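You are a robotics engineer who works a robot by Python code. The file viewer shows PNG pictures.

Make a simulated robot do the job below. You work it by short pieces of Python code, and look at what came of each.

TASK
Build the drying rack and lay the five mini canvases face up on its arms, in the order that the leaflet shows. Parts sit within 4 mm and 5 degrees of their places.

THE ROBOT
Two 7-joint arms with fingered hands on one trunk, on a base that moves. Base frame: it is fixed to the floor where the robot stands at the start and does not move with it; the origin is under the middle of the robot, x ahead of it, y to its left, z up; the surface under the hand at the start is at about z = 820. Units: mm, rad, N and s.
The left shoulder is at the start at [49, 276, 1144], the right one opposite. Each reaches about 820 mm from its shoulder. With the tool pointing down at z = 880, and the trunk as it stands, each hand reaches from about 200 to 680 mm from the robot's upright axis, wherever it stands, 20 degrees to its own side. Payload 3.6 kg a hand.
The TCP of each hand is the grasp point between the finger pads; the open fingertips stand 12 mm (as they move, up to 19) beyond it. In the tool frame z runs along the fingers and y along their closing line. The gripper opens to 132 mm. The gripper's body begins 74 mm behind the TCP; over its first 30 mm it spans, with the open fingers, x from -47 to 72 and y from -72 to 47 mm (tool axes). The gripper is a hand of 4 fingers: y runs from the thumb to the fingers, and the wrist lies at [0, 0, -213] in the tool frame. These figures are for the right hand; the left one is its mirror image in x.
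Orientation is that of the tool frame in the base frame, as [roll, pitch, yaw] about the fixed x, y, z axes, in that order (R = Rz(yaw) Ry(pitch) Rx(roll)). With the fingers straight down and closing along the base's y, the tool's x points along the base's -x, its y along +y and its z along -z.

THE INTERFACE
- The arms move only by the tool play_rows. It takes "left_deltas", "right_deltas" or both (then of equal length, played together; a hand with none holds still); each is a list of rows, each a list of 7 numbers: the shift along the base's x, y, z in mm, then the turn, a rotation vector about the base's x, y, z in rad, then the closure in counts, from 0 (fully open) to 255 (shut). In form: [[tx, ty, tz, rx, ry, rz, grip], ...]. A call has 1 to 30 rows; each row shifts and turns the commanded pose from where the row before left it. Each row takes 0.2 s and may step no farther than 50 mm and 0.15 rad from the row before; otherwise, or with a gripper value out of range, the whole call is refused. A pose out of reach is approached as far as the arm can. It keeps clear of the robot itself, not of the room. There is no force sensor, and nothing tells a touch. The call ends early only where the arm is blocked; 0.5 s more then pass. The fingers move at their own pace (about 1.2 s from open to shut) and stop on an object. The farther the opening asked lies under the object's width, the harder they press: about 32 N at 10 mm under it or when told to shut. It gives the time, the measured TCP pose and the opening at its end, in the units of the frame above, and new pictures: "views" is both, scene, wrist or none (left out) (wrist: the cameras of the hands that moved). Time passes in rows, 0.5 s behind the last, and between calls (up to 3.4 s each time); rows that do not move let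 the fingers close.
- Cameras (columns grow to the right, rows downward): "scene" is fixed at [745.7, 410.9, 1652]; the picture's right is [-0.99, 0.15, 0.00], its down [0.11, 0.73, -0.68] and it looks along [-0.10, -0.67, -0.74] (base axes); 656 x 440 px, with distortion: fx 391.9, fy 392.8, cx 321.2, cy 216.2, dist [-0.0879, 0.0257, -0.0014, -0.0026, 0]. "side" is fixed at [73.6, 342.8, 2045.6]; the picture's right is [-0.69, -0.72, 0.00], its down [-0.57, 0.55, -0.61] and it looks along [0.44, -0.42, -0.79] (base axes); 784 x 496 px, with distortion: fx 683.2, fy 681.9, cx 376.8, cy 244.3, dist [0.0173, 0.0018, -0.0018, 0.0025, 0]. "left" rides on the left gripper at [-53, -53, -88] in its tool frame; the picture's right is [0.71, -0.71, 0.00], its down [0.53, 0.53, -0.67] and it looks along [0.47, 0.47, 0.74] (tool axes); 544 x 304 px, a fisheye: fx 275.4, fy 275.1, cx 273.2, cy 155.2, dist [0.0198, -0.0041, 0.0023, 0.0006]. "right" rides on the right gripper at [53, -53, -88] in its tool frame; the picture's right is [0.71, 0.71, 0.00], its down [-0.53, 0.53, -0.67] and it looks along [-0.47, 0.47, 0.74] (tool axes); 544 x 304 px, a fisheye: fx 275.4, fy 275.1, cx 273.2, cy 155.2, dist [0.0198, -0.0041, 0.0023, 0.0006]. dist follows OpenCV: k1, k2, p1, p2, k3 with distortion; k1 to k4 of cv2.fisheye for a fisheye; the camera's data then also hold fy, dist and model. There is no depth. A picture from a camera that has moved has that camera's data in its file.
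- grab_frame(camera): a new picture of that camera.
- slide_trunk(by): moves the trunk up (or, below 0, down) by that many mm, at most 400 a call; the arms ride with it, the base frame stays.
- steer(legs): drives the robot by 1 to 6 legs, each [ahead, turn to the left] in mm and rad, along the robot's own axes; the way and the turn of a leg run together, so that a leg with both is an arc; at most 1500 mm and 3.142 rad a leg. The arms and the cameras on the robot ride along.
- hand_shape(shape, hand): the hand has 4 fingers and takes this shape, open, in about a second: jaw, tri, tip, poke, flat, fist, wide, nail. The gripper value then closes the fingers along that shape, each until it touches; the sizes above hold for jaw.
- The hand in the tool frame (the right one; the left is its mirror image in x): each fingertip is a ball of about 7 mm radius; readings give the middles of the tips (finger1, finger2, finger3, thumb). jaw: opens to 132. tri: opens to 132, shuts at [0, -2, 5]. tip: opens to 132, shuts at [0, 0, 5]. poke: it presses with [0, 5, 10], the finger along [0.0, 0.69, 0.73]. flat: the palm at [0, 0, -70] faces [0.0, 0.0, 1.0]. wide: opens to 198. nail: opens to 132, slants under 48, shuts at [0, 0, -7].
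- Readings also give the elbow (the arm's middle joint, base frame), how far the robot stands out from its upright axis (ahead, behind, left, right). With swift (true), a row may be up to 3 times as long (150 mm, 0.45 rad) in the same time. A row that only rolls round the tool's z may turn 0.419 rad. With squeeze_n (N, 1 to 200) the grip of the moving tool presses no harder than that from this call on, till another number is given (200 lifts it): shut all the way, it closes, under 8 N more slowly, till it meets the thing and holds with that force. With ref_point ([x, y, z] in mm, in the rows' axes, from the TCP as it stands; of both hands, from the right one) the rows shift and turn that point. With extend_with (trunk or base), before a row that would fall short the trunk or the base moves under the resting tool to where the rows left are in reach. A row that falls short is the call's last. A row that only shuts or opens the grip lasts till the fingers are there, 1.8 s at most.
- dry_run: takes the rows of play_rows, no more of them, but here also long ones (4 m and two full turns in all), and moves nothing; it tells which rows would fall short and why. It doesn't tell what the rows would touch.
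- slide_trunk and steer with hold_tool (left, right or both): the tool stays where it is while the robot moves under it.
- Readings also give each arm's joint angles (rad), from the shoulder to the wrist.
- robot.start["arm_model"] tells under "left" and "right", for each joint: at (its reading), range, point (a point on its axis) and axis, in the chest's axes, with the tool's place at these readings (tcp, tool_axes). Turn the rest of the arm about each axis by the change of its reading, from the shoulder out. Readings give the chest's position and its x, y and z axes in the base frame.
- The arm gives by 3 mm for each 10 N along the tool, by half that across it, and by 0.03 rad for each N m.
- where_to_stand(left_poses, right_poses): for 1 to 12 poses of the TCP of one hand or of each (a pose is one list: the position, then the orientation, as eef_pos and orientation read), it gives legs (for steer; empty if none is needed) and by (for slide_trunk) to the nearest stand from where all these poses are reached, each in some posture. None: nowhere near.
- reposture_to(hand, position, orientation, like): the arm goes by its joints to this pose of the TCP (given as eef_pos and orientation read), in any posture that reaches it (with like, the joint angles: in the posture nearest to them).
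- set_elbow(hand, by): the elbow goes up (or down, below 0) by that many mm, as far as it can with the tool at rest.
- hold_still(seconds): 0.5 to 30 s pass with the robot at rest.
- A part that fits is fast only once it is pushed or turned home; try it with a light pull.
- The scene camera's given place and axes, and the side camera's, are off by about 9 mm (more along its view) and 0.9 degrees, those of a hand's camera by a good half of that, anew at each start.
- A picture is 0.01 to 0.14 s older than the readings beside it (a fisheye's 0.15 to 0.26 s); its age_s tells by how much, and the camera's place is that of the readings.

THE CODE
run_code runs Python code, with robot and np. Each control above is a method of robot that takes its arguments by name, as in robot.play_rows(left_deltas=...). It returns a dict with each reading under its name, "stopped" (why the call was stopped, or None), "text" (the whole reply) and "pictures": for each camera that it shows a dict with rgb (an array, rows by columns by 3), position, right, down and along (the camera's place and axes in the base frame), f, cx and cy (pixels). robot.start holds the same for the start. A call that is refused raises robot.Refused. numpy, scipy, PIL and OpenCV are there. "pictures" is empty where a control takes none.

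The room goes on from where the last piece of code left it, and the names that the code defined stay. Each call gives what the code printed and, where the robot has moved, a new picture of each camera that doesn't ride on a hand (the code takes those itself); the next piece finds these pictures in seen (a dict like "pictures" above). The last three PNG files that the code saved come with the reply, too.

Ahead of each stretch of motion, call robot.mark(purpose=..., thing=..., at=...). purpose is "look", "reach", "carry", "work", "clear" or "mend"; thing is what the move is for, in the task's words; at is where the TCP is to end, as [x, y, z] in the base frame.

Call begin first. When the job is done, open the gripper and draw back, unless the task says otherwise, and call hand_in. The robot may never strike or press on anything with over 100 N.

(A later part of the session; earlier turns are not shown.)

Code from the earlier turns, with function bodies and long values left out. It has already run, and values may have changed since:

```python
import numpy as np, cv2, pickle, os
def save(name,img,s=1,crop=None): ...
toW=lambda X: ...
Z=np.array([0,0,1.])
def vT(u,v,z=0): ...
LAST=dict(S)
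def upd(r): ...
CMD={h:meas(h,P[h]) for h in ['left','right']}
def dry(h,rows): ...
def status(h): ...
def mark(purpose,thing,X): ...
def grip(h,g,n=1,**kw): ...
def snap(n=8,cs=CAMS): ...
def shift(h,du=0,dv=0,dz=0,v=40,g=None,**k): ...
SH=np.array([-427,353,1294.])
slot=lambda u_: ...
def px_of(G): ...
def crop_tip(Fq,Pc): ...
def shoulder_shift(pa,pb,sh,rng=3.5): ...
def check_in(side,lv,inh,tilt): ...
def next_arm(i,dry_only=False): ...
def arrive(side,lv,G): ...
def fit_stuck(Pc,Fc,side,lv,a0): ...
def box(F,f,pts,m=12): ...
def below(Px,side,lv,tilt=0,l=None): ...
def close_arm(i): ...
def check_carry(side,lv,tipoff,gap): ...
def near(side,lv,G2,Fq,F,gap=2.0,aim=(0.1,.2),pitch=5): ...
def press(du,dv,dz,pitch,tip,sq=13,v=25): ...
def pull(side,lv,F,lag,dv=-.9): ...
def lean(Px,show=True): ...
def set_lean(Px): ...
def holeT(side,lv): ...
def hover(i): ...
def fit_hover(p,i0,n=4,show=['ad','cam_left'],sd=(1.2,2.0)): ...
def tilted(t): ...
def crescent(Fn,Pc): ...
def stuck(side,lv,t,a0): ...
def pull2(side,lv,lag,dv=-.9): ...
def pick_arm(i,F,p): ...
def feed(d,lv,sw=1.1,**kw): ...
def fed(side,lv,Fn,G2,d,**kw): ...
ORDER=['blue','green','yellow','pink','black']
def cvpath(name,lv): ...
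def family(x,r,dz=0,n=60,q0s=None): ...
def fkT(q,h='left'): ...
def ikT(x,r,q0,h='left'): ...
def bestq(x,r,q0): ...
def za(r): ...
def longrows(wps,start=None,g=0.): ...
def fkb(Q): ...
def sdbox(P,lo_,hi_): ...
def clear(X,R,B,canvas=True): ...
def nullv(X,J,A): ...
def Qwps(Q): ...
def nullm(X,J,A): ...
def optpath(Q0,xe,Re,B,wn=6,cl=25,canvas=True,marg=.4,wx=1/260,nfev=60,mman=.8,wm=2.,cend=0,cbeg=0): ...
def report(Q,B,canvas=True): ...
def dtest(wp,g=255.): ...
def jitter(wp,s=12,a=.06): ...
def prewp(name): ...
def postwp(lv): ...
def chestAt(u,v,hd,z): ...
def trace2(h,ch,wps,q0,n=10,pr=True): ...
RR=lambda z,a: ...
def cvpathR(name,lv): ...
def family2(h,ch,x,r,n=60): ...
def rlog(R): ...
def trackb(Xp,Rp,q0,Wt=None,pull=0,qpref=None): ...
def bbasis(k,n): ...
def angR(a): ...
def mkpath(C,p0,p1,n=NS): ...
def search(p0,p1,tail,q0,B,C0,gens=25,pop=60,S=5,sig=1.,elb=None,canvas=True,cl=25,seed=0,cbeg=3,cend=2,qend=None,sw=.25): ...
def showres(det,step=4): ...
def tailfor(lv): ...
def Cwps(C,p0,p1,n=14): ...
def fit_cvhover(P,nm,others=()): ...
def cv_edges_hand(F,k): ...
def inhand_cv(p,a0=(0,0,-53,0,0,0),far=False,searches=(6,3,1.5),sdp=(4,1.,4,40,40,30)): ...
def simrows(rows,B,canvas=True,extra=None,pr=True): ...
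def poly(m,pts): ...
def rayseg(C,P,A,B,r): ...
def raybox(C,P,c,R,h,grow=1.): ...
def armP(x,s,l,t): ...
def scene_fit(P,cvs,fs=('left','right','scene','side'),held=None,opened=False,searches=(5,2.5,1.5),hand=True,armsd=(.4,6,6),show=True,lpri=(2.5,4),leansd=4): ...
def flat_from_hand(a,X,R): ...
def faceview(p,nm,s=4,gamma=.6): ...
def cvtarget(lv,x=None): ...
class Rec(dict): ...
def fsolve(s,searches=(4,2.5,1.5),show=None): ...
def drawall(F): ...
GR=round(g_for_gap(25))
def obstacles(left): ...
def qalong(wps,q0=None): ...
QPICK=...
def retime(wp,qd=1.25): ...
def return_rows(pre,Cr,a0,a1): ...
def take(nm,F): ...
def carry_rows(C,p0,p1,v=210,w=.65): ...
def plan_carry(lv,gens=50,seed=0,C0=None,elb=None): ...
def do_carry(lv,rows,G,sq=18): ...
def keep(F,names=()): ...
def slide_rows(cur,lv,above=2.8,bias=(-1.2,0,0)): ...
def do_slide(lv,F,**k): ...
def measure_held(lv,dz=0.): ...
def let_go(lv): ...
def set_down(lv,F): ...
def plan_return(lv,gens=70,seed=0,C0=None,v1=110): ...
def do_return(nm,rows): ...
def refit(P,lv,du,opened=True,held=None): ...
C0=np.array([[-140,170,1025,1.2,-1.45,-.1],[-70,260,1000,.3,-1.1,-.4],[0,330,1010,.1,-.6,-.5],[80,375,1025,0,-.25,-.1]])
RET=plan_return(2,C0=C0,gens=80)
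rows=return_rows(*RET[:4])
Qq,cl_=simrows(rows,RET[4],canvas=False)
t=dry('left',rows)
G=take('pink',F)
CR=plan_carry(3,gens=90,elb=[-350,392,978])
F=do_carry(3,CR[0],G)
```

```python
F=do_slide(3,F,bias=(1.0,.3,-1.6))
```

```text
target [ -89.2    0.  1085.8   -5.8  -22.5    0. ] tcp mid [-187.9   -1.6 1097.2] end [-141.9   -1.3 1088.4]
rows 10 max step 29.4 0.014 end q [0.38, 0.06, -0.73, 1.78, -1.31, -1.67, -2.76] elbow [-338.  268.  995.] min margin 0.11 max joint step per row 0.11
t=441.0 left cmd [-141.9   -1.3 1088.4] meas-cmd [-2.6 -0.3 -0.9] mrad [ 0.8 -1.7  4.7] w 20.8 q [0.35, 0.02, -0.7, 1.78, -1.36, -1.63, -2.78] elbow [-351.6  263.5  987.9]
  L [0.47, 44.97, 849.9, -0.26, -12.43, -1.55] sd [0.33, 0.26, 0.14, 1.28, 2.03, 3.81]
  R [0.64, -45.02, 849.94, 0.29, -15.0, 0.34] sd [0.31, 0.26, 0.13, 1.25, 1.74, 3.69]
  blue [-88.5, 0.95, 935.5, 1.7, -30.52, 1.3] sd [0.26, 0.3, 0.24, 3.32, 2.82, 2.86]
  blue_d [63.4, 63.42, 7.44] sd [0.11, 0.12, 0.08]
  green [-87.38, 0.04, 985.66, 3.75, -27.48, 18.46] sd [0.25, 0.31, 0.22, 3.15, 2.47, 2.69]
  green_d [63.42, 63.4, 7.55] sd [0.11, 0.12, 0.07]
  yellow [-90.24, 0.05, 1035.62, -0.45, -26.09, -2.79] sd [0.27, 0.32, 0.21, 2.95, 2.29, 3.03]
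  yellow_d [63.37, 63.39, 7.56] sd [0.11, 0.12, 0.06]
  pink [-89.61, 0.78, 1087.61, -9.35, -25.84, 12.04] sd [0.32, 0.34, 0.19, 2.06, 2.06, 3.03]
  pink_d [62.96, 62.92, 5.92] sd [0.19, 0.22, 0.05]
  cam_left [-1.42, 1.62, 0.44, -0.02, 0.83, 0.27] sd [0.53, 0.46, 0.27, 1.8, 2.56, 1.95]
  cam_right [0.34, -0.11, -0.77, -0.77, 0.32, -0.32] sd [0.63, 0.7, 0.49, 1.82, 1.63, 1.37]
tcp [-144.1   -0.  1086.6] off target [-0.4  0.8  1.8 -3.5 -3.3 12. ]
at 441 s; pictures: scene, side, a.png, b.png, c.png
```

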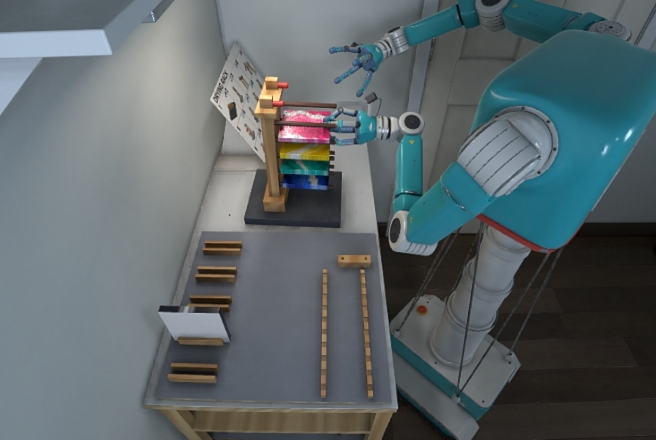

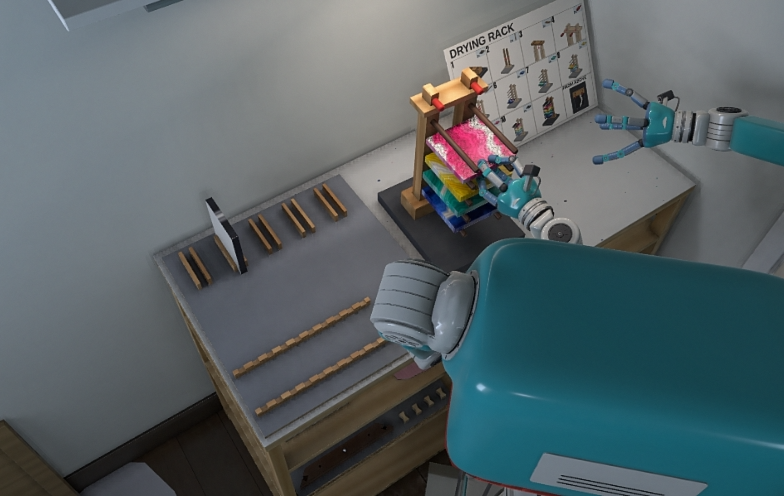

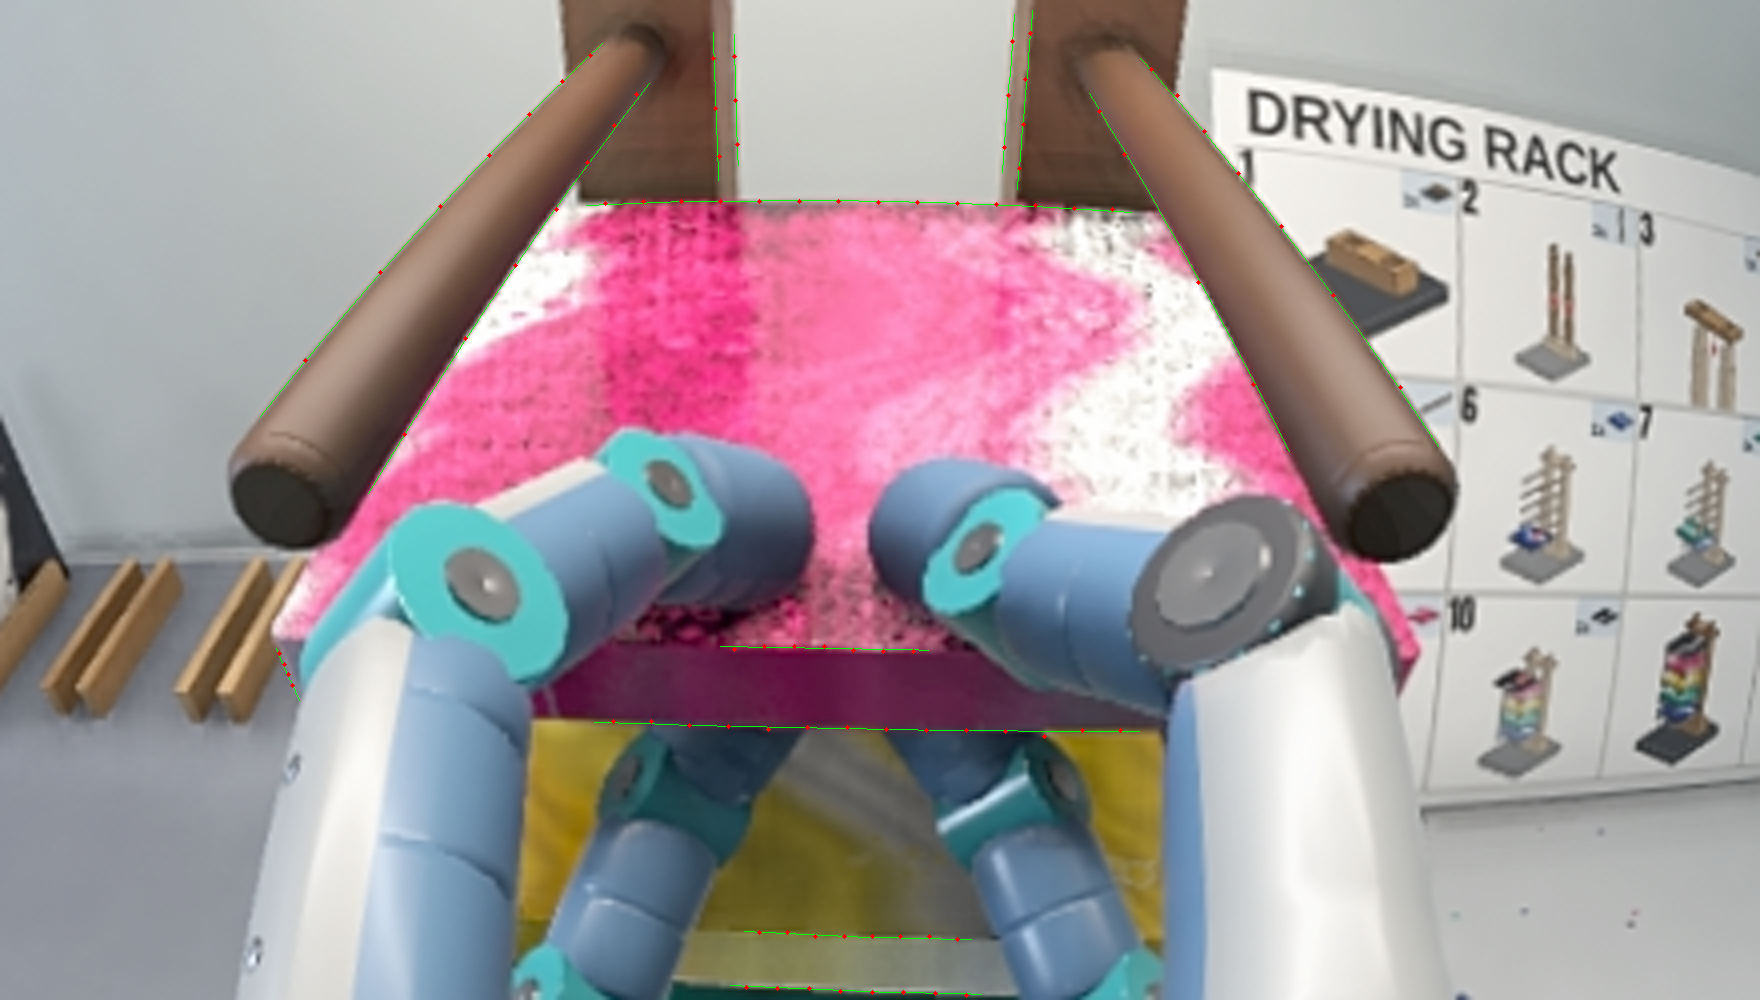

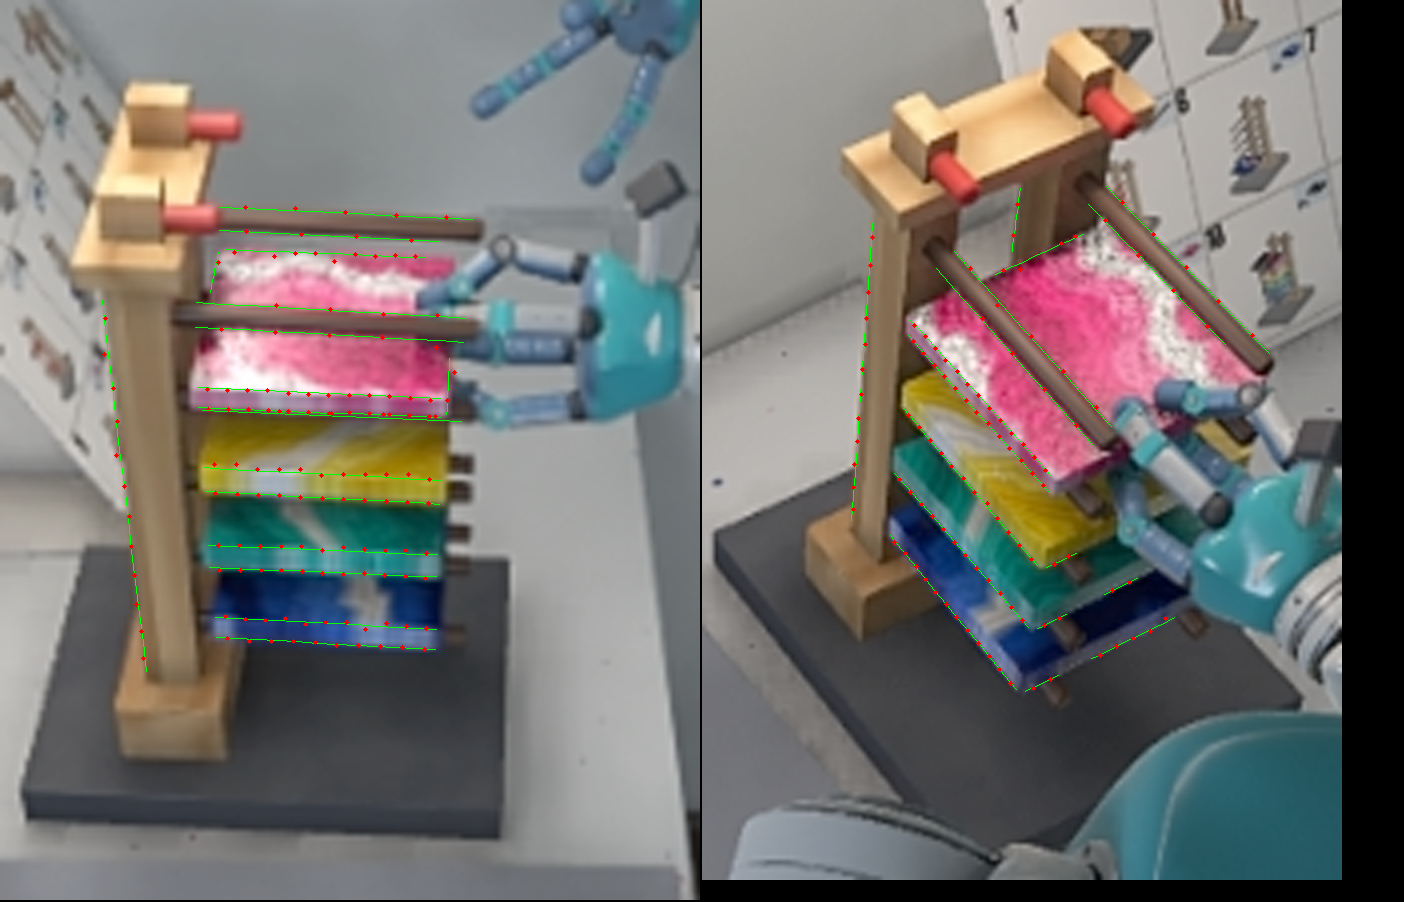

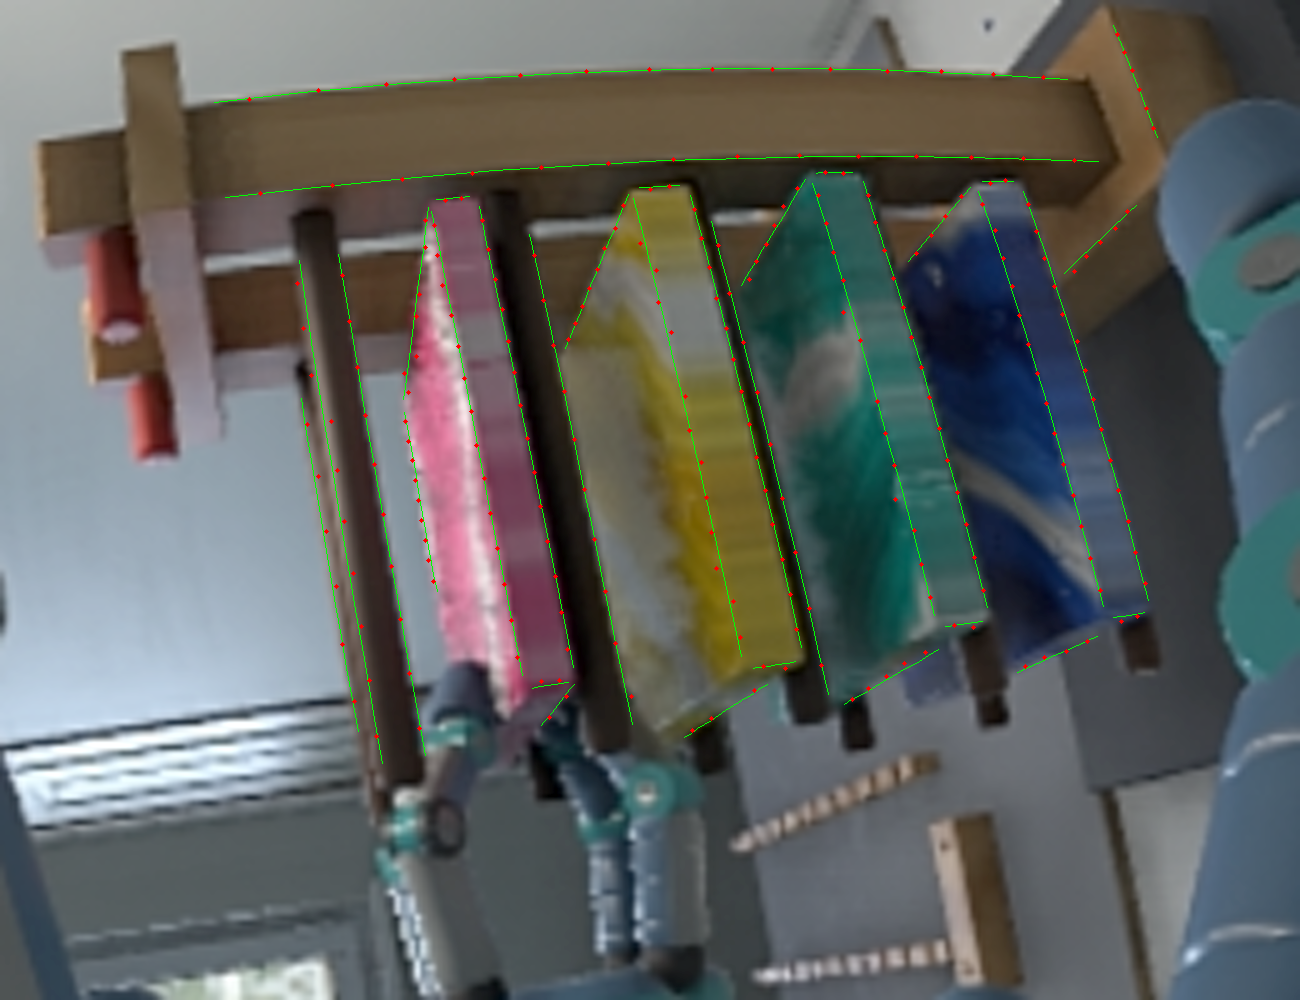

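```python
def measure_held(lv,guess=(0,0,0)):
    F=refit(snap(8),lv,guess[0],opened=False,held=ORDER[lv]); F.off=F.x[ORDER[lv]]-cvtarget(lv); return F
def let_go(lv,du=0):
    nm=ORDER[lv]; mark('clear',nm+' canvas',CMD['left'][0]+vT(-45,0,0)); grip('left',GR); status('left')
    F=refit(snap(8),lv,du); drawall(F); return F
shift('left',0.1,-.8,-1.9,v=10); status('left'); F=measure_held(3)
if np.hypot(*(F.off[:2]+[.2,0]))<1.4 and F.off[2]<1.3: F=let_go(3,F.off[0])
else: drawall(F)
```

```text
t=442.1 left cmd [-141.8   -2.1 1086.5] meas-cmd [-1.5  0.8 -0.8] mrad [ 2.1 -2.9  5.3] w 20.8 q [0.34, 0.02, -0.7, 1.78, -1.36, -1.63, -2.77] elbow [-351.6  263.5  987.9]
[ -89.    -0.  1085.4   -9.   -25.    10.7] off target [ 0.2 -0.  -0.4 -3.2 -2.5 10.7] lean -13.2 -15.2
t=443.2 left cmd [-141.8   -2.1 1086.5] meas-cmd [-1.6  0.7 -0.5] mrad [ 2.9 -3.9  3.9] w 42.0 q [0.35, 0.02, -0.7, 1.78, -1.36, -1.63, -2.77] elbow [-351.6  263.5  987.9]
[ -88.6    0.3 1085.2   -0.2  -28.    19.4] off target [ 0.7  0.3 -0.6  5.6 -5.5 19.4] lean -12.8 -15.7
at 443 s; pictures: scene, side, a.png, b.png, c.png
```

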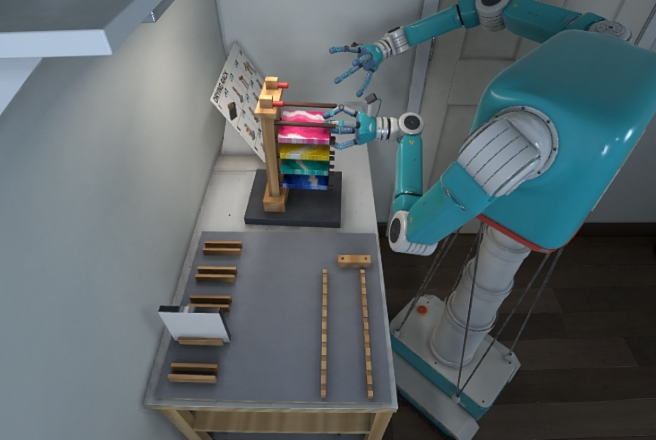

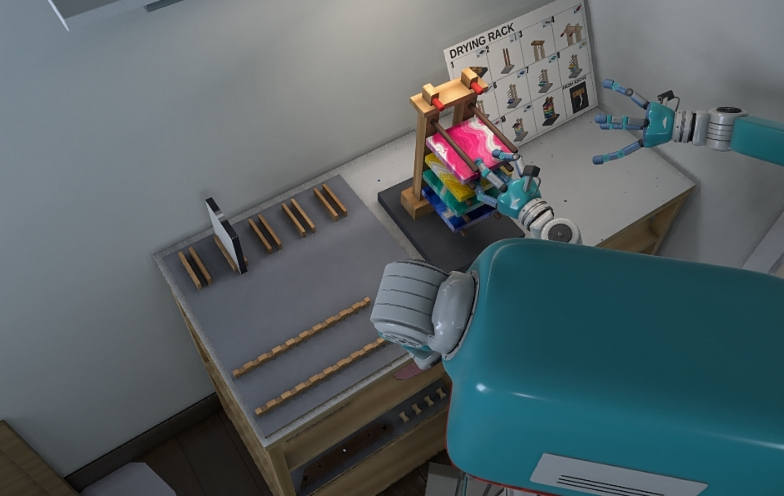

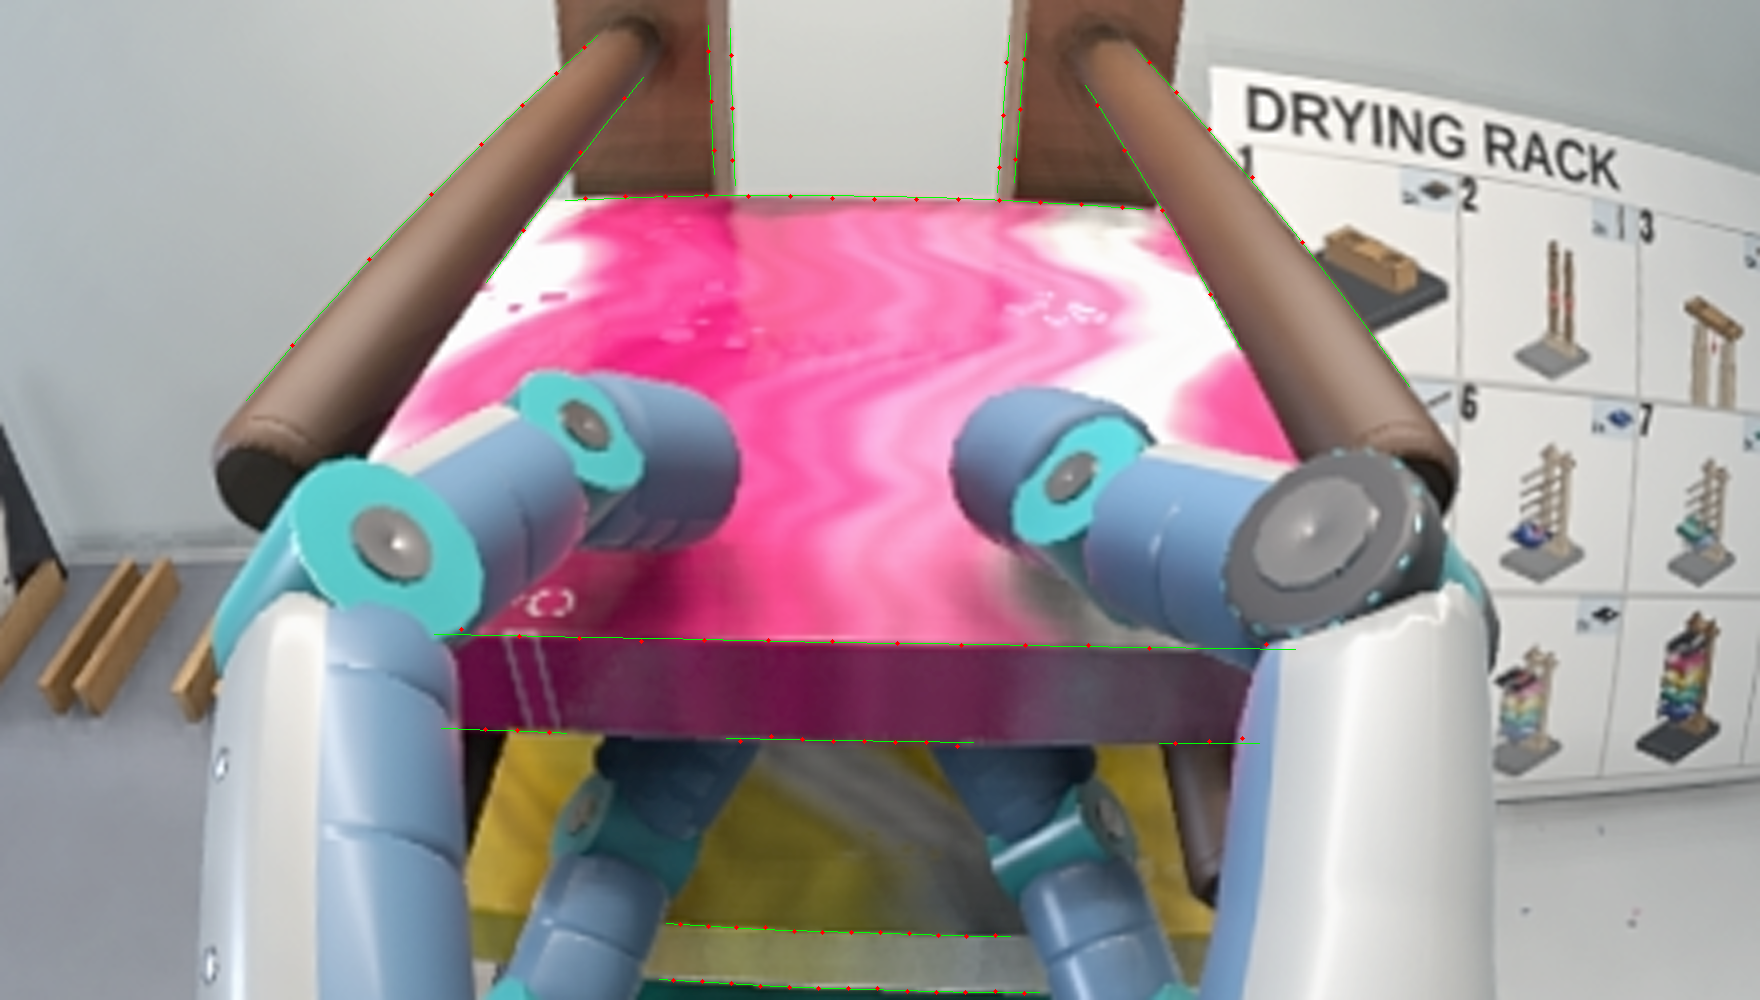

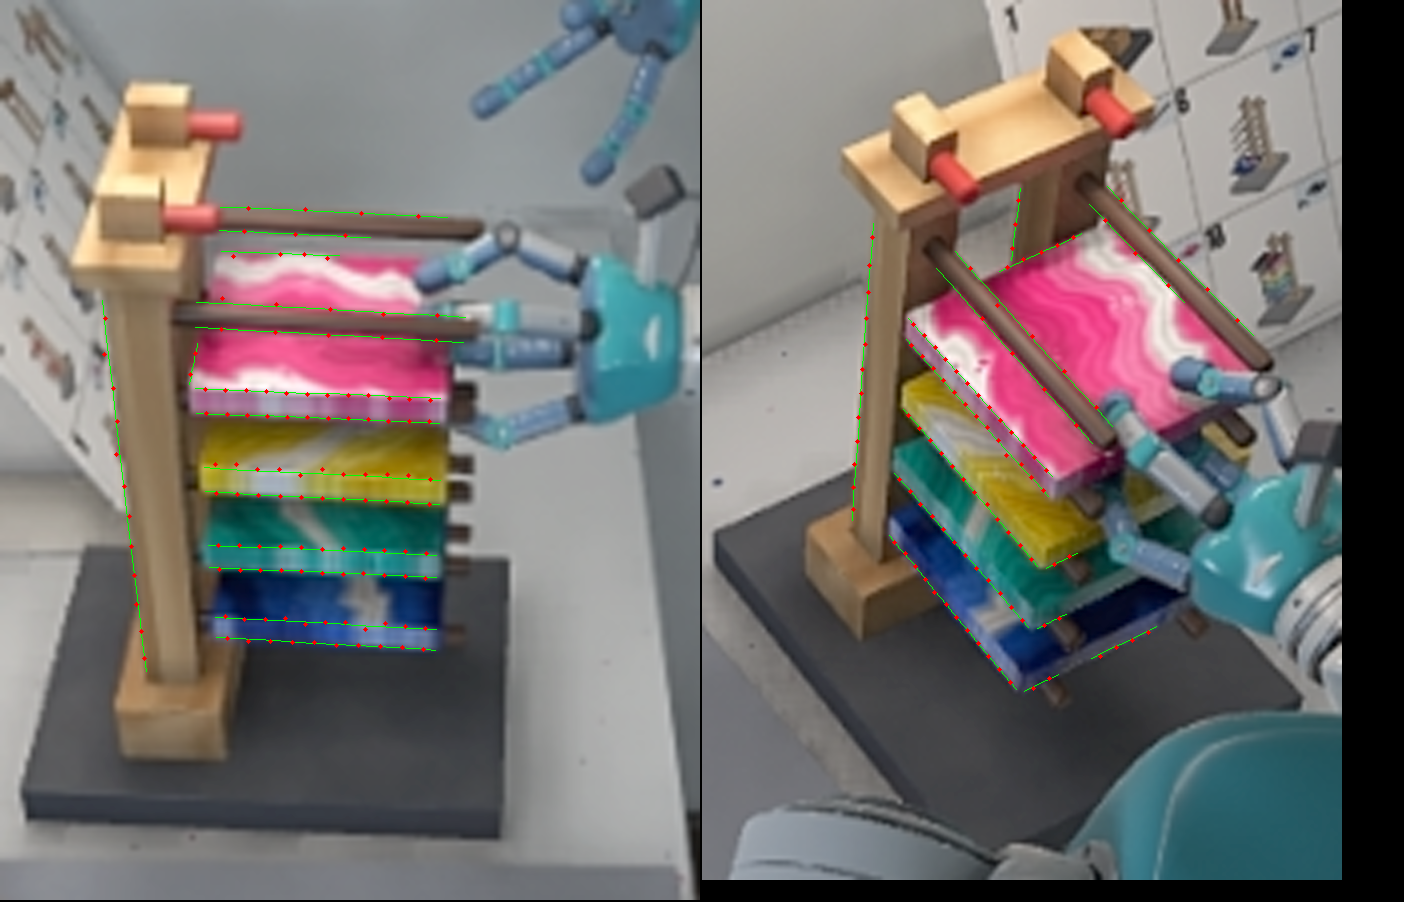

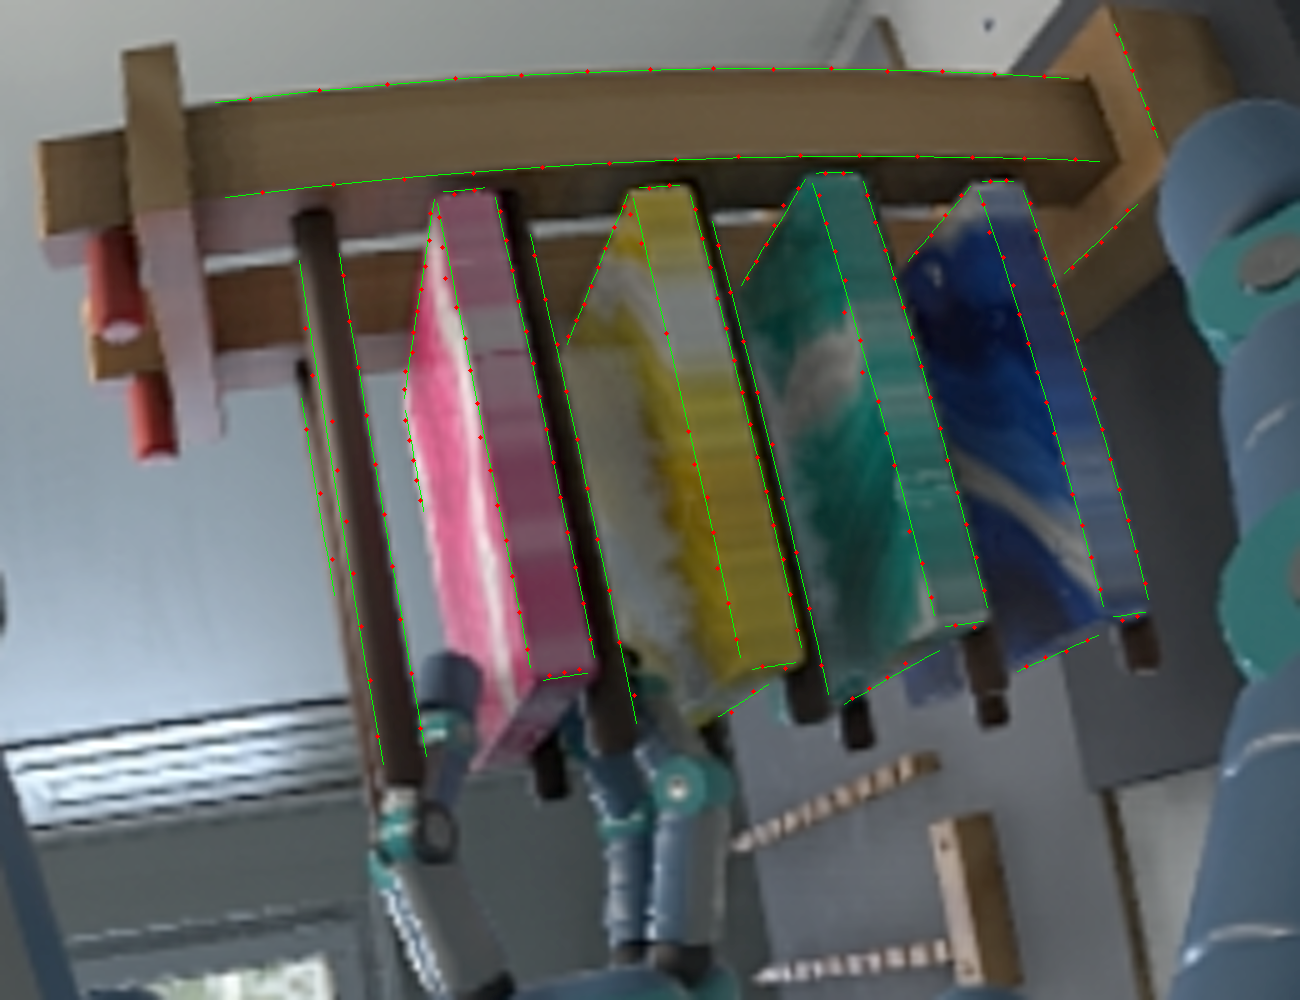

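```python
keep(F,['pink'])
C0=np.array([[-120,170,1050,1.3,-1.5,-.05],[-50,250,1000,.5,-1.2,-.4],[10,340,1000,.2,-.7,-.6],[75,430,1020,0,-.3,-.2]])
RET=plan_return(3,C0=C0,gens=90); rows=return_rows(*RET[:4]); Qq,cl_=simrows(rows,RET[4],canvas=False); t=dry('left',rows); print(t)
assert 'every row' in t and cl_[14:-7].min()>18 and np.abs(Qq[-1]-QPICK['black']).max()<.45
F=do_return('black',rows)
```

```text
5.3969244355603445
c0 [3.6] c1 [[1.8 1.8 1.8 1.8 1.8]] minman [0.4 0.4 0.4 0.3 0.3] margin [0.1 0.1 0.1 0.1 0.1] elbow end [[-159.0, 522.0, 1288.0], [-160.0, 524.0, 1281.0], [-157.0, 517.0, 1298.0], [-158.0, 519.0, 1295.0], [-160.0, 523.0, 1285.0]]
0 [0.06, 0.22, -0.8, 2.21, -1.4, -1.65, -2.87] tcp [-179.0, 110.0, 1088.0] z [1.0, -0.0, -0.0] a [0.0, 0.0, 1.0] clr 11 man 1.42
11 [-0.15, 0.75, -0.53, 2.29, -0.9, -1.25, -2.58] tcp [-79.0, 185.0, 1033.0] z [0.96, -0.27, -0.09] a [0.07, -0.08, 0.99] clr 70 man 1.18
22 [-0.28, 1.39, -0.33, 2.05, -0.46, -0.52, -2.38] tcp [16.0, 251.0, 999.0] z [0.72, -0.58, -0.37] a [0.13, -0.42, 0.9] clr 135 man 0.71
33 [0.19, 1.76, -0.83, 1.56, -0.52, 0.38, -2.21] tcp [83.0, 343.0, 998.0] z [0.34, -0.56, -0.75] a [0.1, -0.78, 0.62] clr 68 man 0.53
43 [0.68, 1.55, -1.04, 0.98, -1.3, 1.27, -2.02] tcp [115.0, 468.0, 996.0] z [0.0, 0.0, -1.0] a [0.04, -1.0, 0.0] clr 14 man 1.12
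1 [-146.0, -2.0, 1086.0] q [0.34, 0.02, -0.7, 1.78, -1.36, -1.63, -2.77] clr -46 man 1.97
3 [-176.0, 2.0, 1086.0] q [0.3, -0.01, -0.76, 1.81, -1.41, -1.67, -2.79] clr -16 man 1.89
5 [-187.0, 59.0, 1088.0] q [0.16, 0.1, -0.81, 2.05, -1.42, -1.67, -2.86] clr -4 man 1.64
7 [-155.0, 130.0, 1074.0] q [-0.0, 0.35, -0.74, 2.28, -1.26, -1.56, -2.8] clr 36 man 1.33
9 [-87.0, 180.0, 1037.0] q [-0.14, 0.71, -0.55, 2.3, -0.92, -1.28, -2.61] clr 80 man 1.18
11 [-28.0, 219.0, 1012.0] q [-0.24, 1.06, -0.39, 2.21, -0.64, -0.94, -2.47] clr 116 man 0.99
13 [11.0, 247.0, 1000.0] q [-0.28, 1.35, -0.33, 2.08, -0.47, -0.57, -2.4] clr 138 man 0.75
15 [43.0, 278.0, 995.0] q [-0.25, 1.58, -0.37, 1.89, -0.37, -0.18, -2.37] clr 104 man 0.5
17 [72.0, 321.0, 996.0] q [0.07, 1.75, -0.72, 1.66, -0.38, 0.21, -2.31] clr 76 man 0.37
19 [94.0, 376.0, 1000.0] q [0.33, 1.75, -0.92, 1.42, -0.71, 0.62, -2.1] clr 53 man 0.77
21 [107.0, 425.0, 1001.0] q [0.51, 1.68, -0.98, 1.2, -1.0, 0.97, -2.02] clr 29 man 1.04
23 [114.0, 462.0, 995.0] q [0.66, 1.57, -1.05, 1.02, -1.25, 1.22, -2.02] clr 13 man 1.12
25 [115.0, 468.0, 984.0] q [0.68, 1.54, -1.07, 0.97, -1.29, 1.24, -2.03] clr 2 man 1.12
rows 25 max step 46.1 0.138 end q [0.68, 1.54, -1.07, 0.97, -1.29, 1.24, -2.03] elbow [-157.  519. 1282.] min margin 0.13 max joint step per row 0.25
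every row is in reach
t=448.7 left cmd [115.  467.7 984. ] meas-cmd [-3.   1.5 -1. ] mrad [1.5 0.2 4.1] w 57.3 q [0.64, 1.55, -1.02, 1.0, -1.31, 1.24, -2.01] elbow [-159.   523.1 1280.7]
{'blue': [-0.4, -0.0, -0.1, -2.2, -4.6, -1.7], 'green': [0.1, 0.2, 0.0, 2.9, -1.4, 1.8], 'yellow': [0.1, 0.4, 0.1, 6.9, -2.5, 0.8], 'pink': [-0.2, 0.4, 0.5, 3.3, 1.1, 3.3]} -13.2 -15.7
  black [112.53, 467.79, 892.04, -1.93, -0.95, 37.0] sd [0.49, 0.49, 0.3, 3.77, 0.98, 3.04]
  dim [63.33, 7.67, 63.43] sd [0.14, 0.06, 0.14]
  cam_left [1.2, -1.74, -0.72, -1.22, -1.47, -1.48] sd [0.75, 0.76, 0.64, 3.47, 2.82, 2.62]
tcp from the top edge centre [-1.3 -0.2 26. ] rot [ 4.4 -0.5  7. ] tcp [111.1 467.7 981.5]
at 449 s; pictures: scene, side, a.png
```

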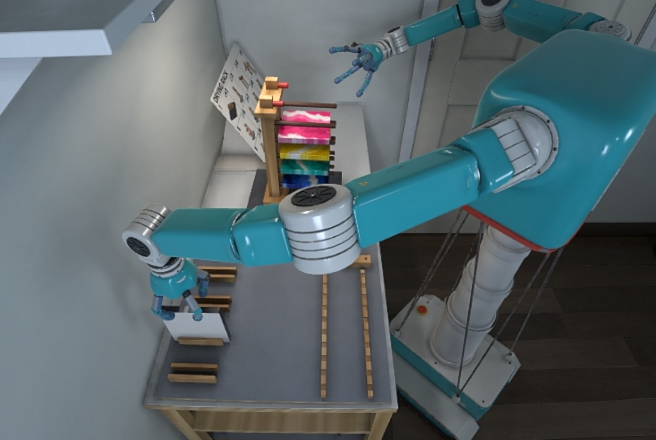

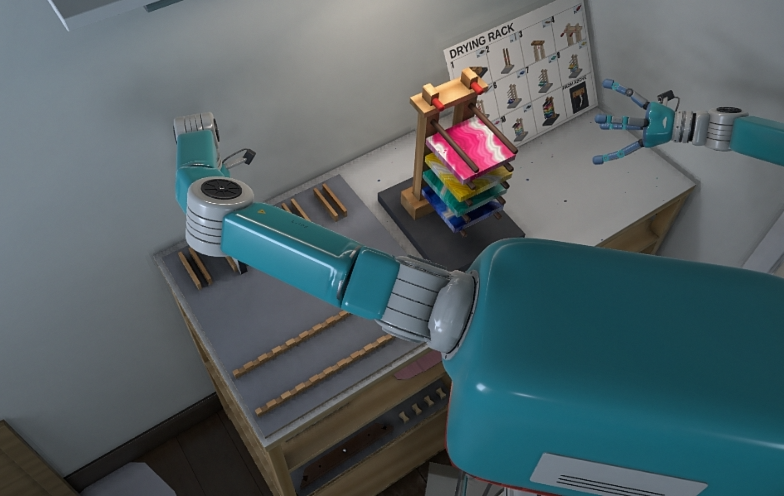

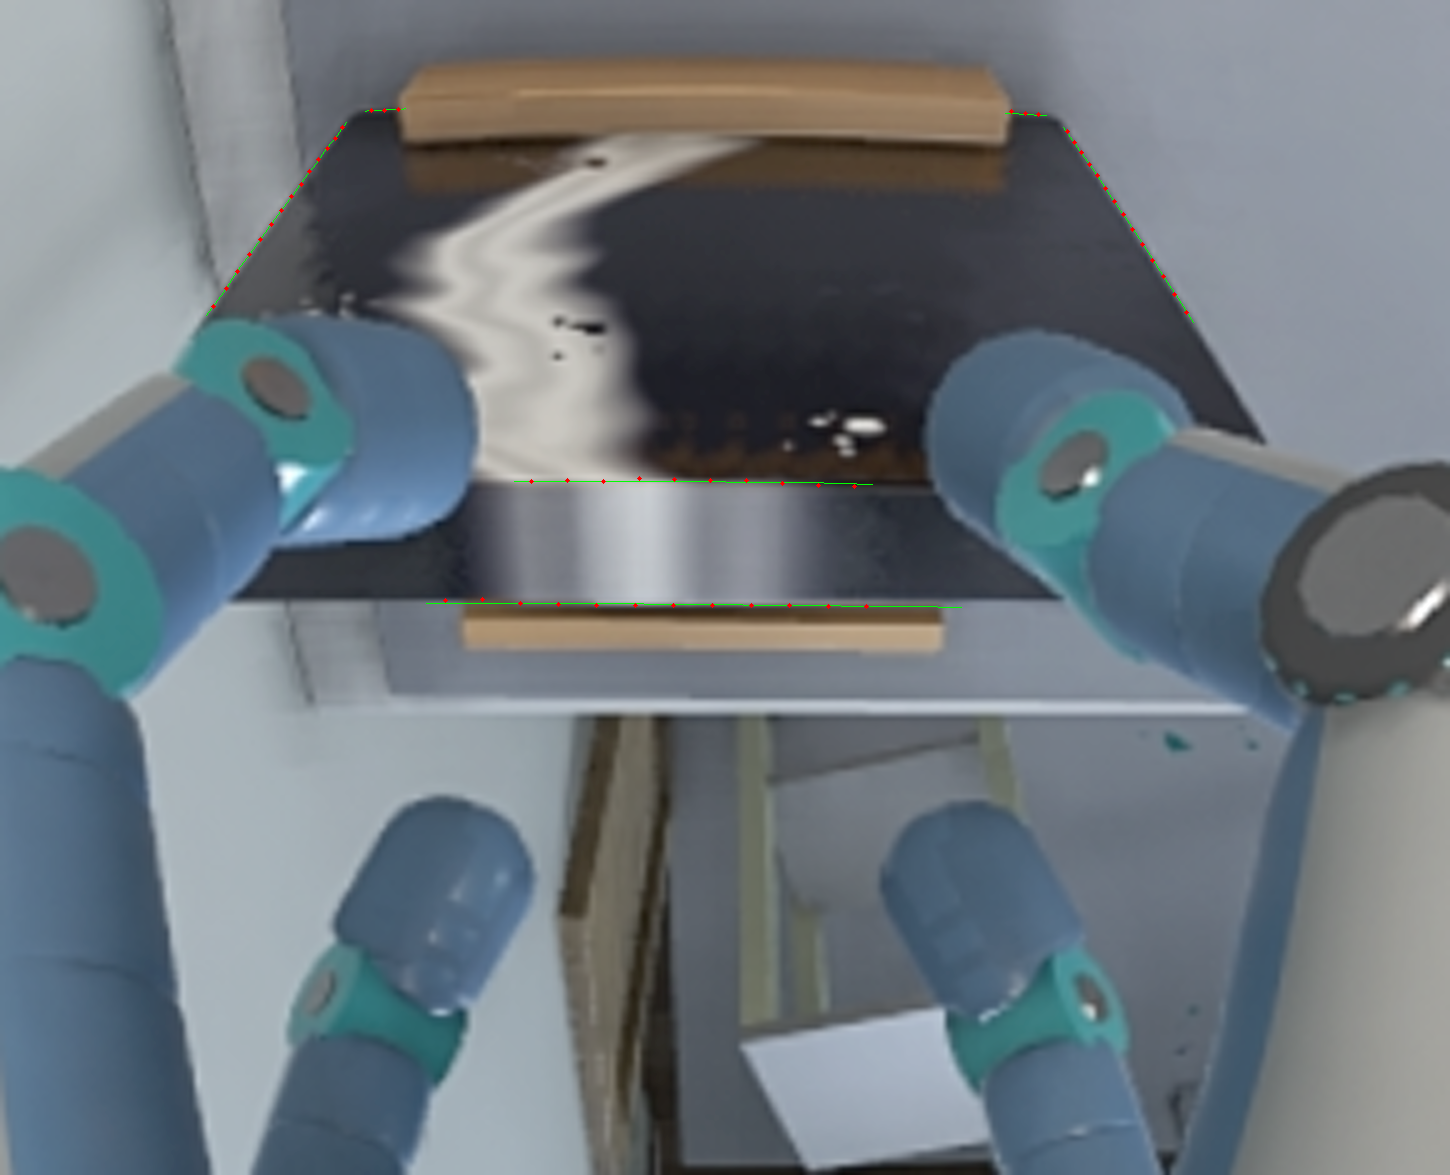

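```python
G=take('black',F)
assert abs(G.x['cv'][1])<2.5 and -58<G.x['cv'][2]<-52 and 19<LAST['left_gripper_width']<26
grip('left',255,n=1,squeeze_n=18)
mark('carry','black canvas',toW(cvtarget(4)[:3]+[-55,0,0]))
z0=LAST['chest position'][2]; r=upd(robot.slide_trunk(by=85)); dz=LAST['chest position'][2]-z0; print(r['stopped'],dz)
for h in CMD: CMD[h]=(CMD[h][0]+Z*85,CMD[h][1])
SH=SH+[0,0,85]; status('left'); status('right'); print(LAST['left_fingertips'])
P79=snap(4); save('b.png',P79['left']['rgb'],2); save('c.png',P79['right']['rgb'],2)
```

```text
t=450.0 left cmd [116.3 468.  949.5] meas-cmd [-2.8  0.8 -2.1] mrad [-0.3 -0.6  4.7] w 57.3 q [0.62, 1.48, -1.03, 0.93, -1.31, 1.2, -2.04] elbow [-155.3  514.1 1260.2]
t=451.9 left cmd [116.3 468.  949.5] meas-cmd [-2.8  0.5 -2.2] mrad [-0.3 -0.5  4.6] w 21.0 q [0.62, 1.48, -1.03, 0.93, -1.31, 1.2, -2.04] elbow [-155.3  514.1 1260.2]
[[-13.4, -0.4, 3.8], [-0.1, 17.9, 4.2], [17.7, 0.1, 4.8], [0.7, -13.0, 3.7]]
  cv [0.28, 1.41, -54.67, -16.87, 0.88, -5.62] sd [0.11, 0.24, 0.35, 1.68, 1.65, 2.16]
  dim [63.24, 6.84, 63.24] sd [0.16, 0.07, 0.17]
  top edge centre [0.3 2.5 8.7]
None 82.29999999999995
t=454.0 left cmd [ 116.3  468.  1034.5] meas-cmd [-2.3  1.  -2.2] mrad [ 0.  -0.   4.8] w 20.4 q [0.56, 1.46, -0.92, 0.92, -1.38, 1.23, -2.03] elbow [-157.4  518.5 1336.2]
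t=454.0 right cmd [-189.9 -240.3 1205. ] meas-cmd [-1.4 -0.6  0.3] mrad [4.8 0.9 3. ] w 131.8 q [1.62, 0.52, -2.12, 0.97, -2.3, -0.91, 1.79] elbow [-589.9 -297.6 1396.3]
[[-11.6, -0.3, 3.8], [0.2, 16.7, 3.6], [15.6, -0.4, 2.5], [0.3, -12.3, 3.3]]
at 454 s; pictures: scene, side, a.png, b.png, c.png
```

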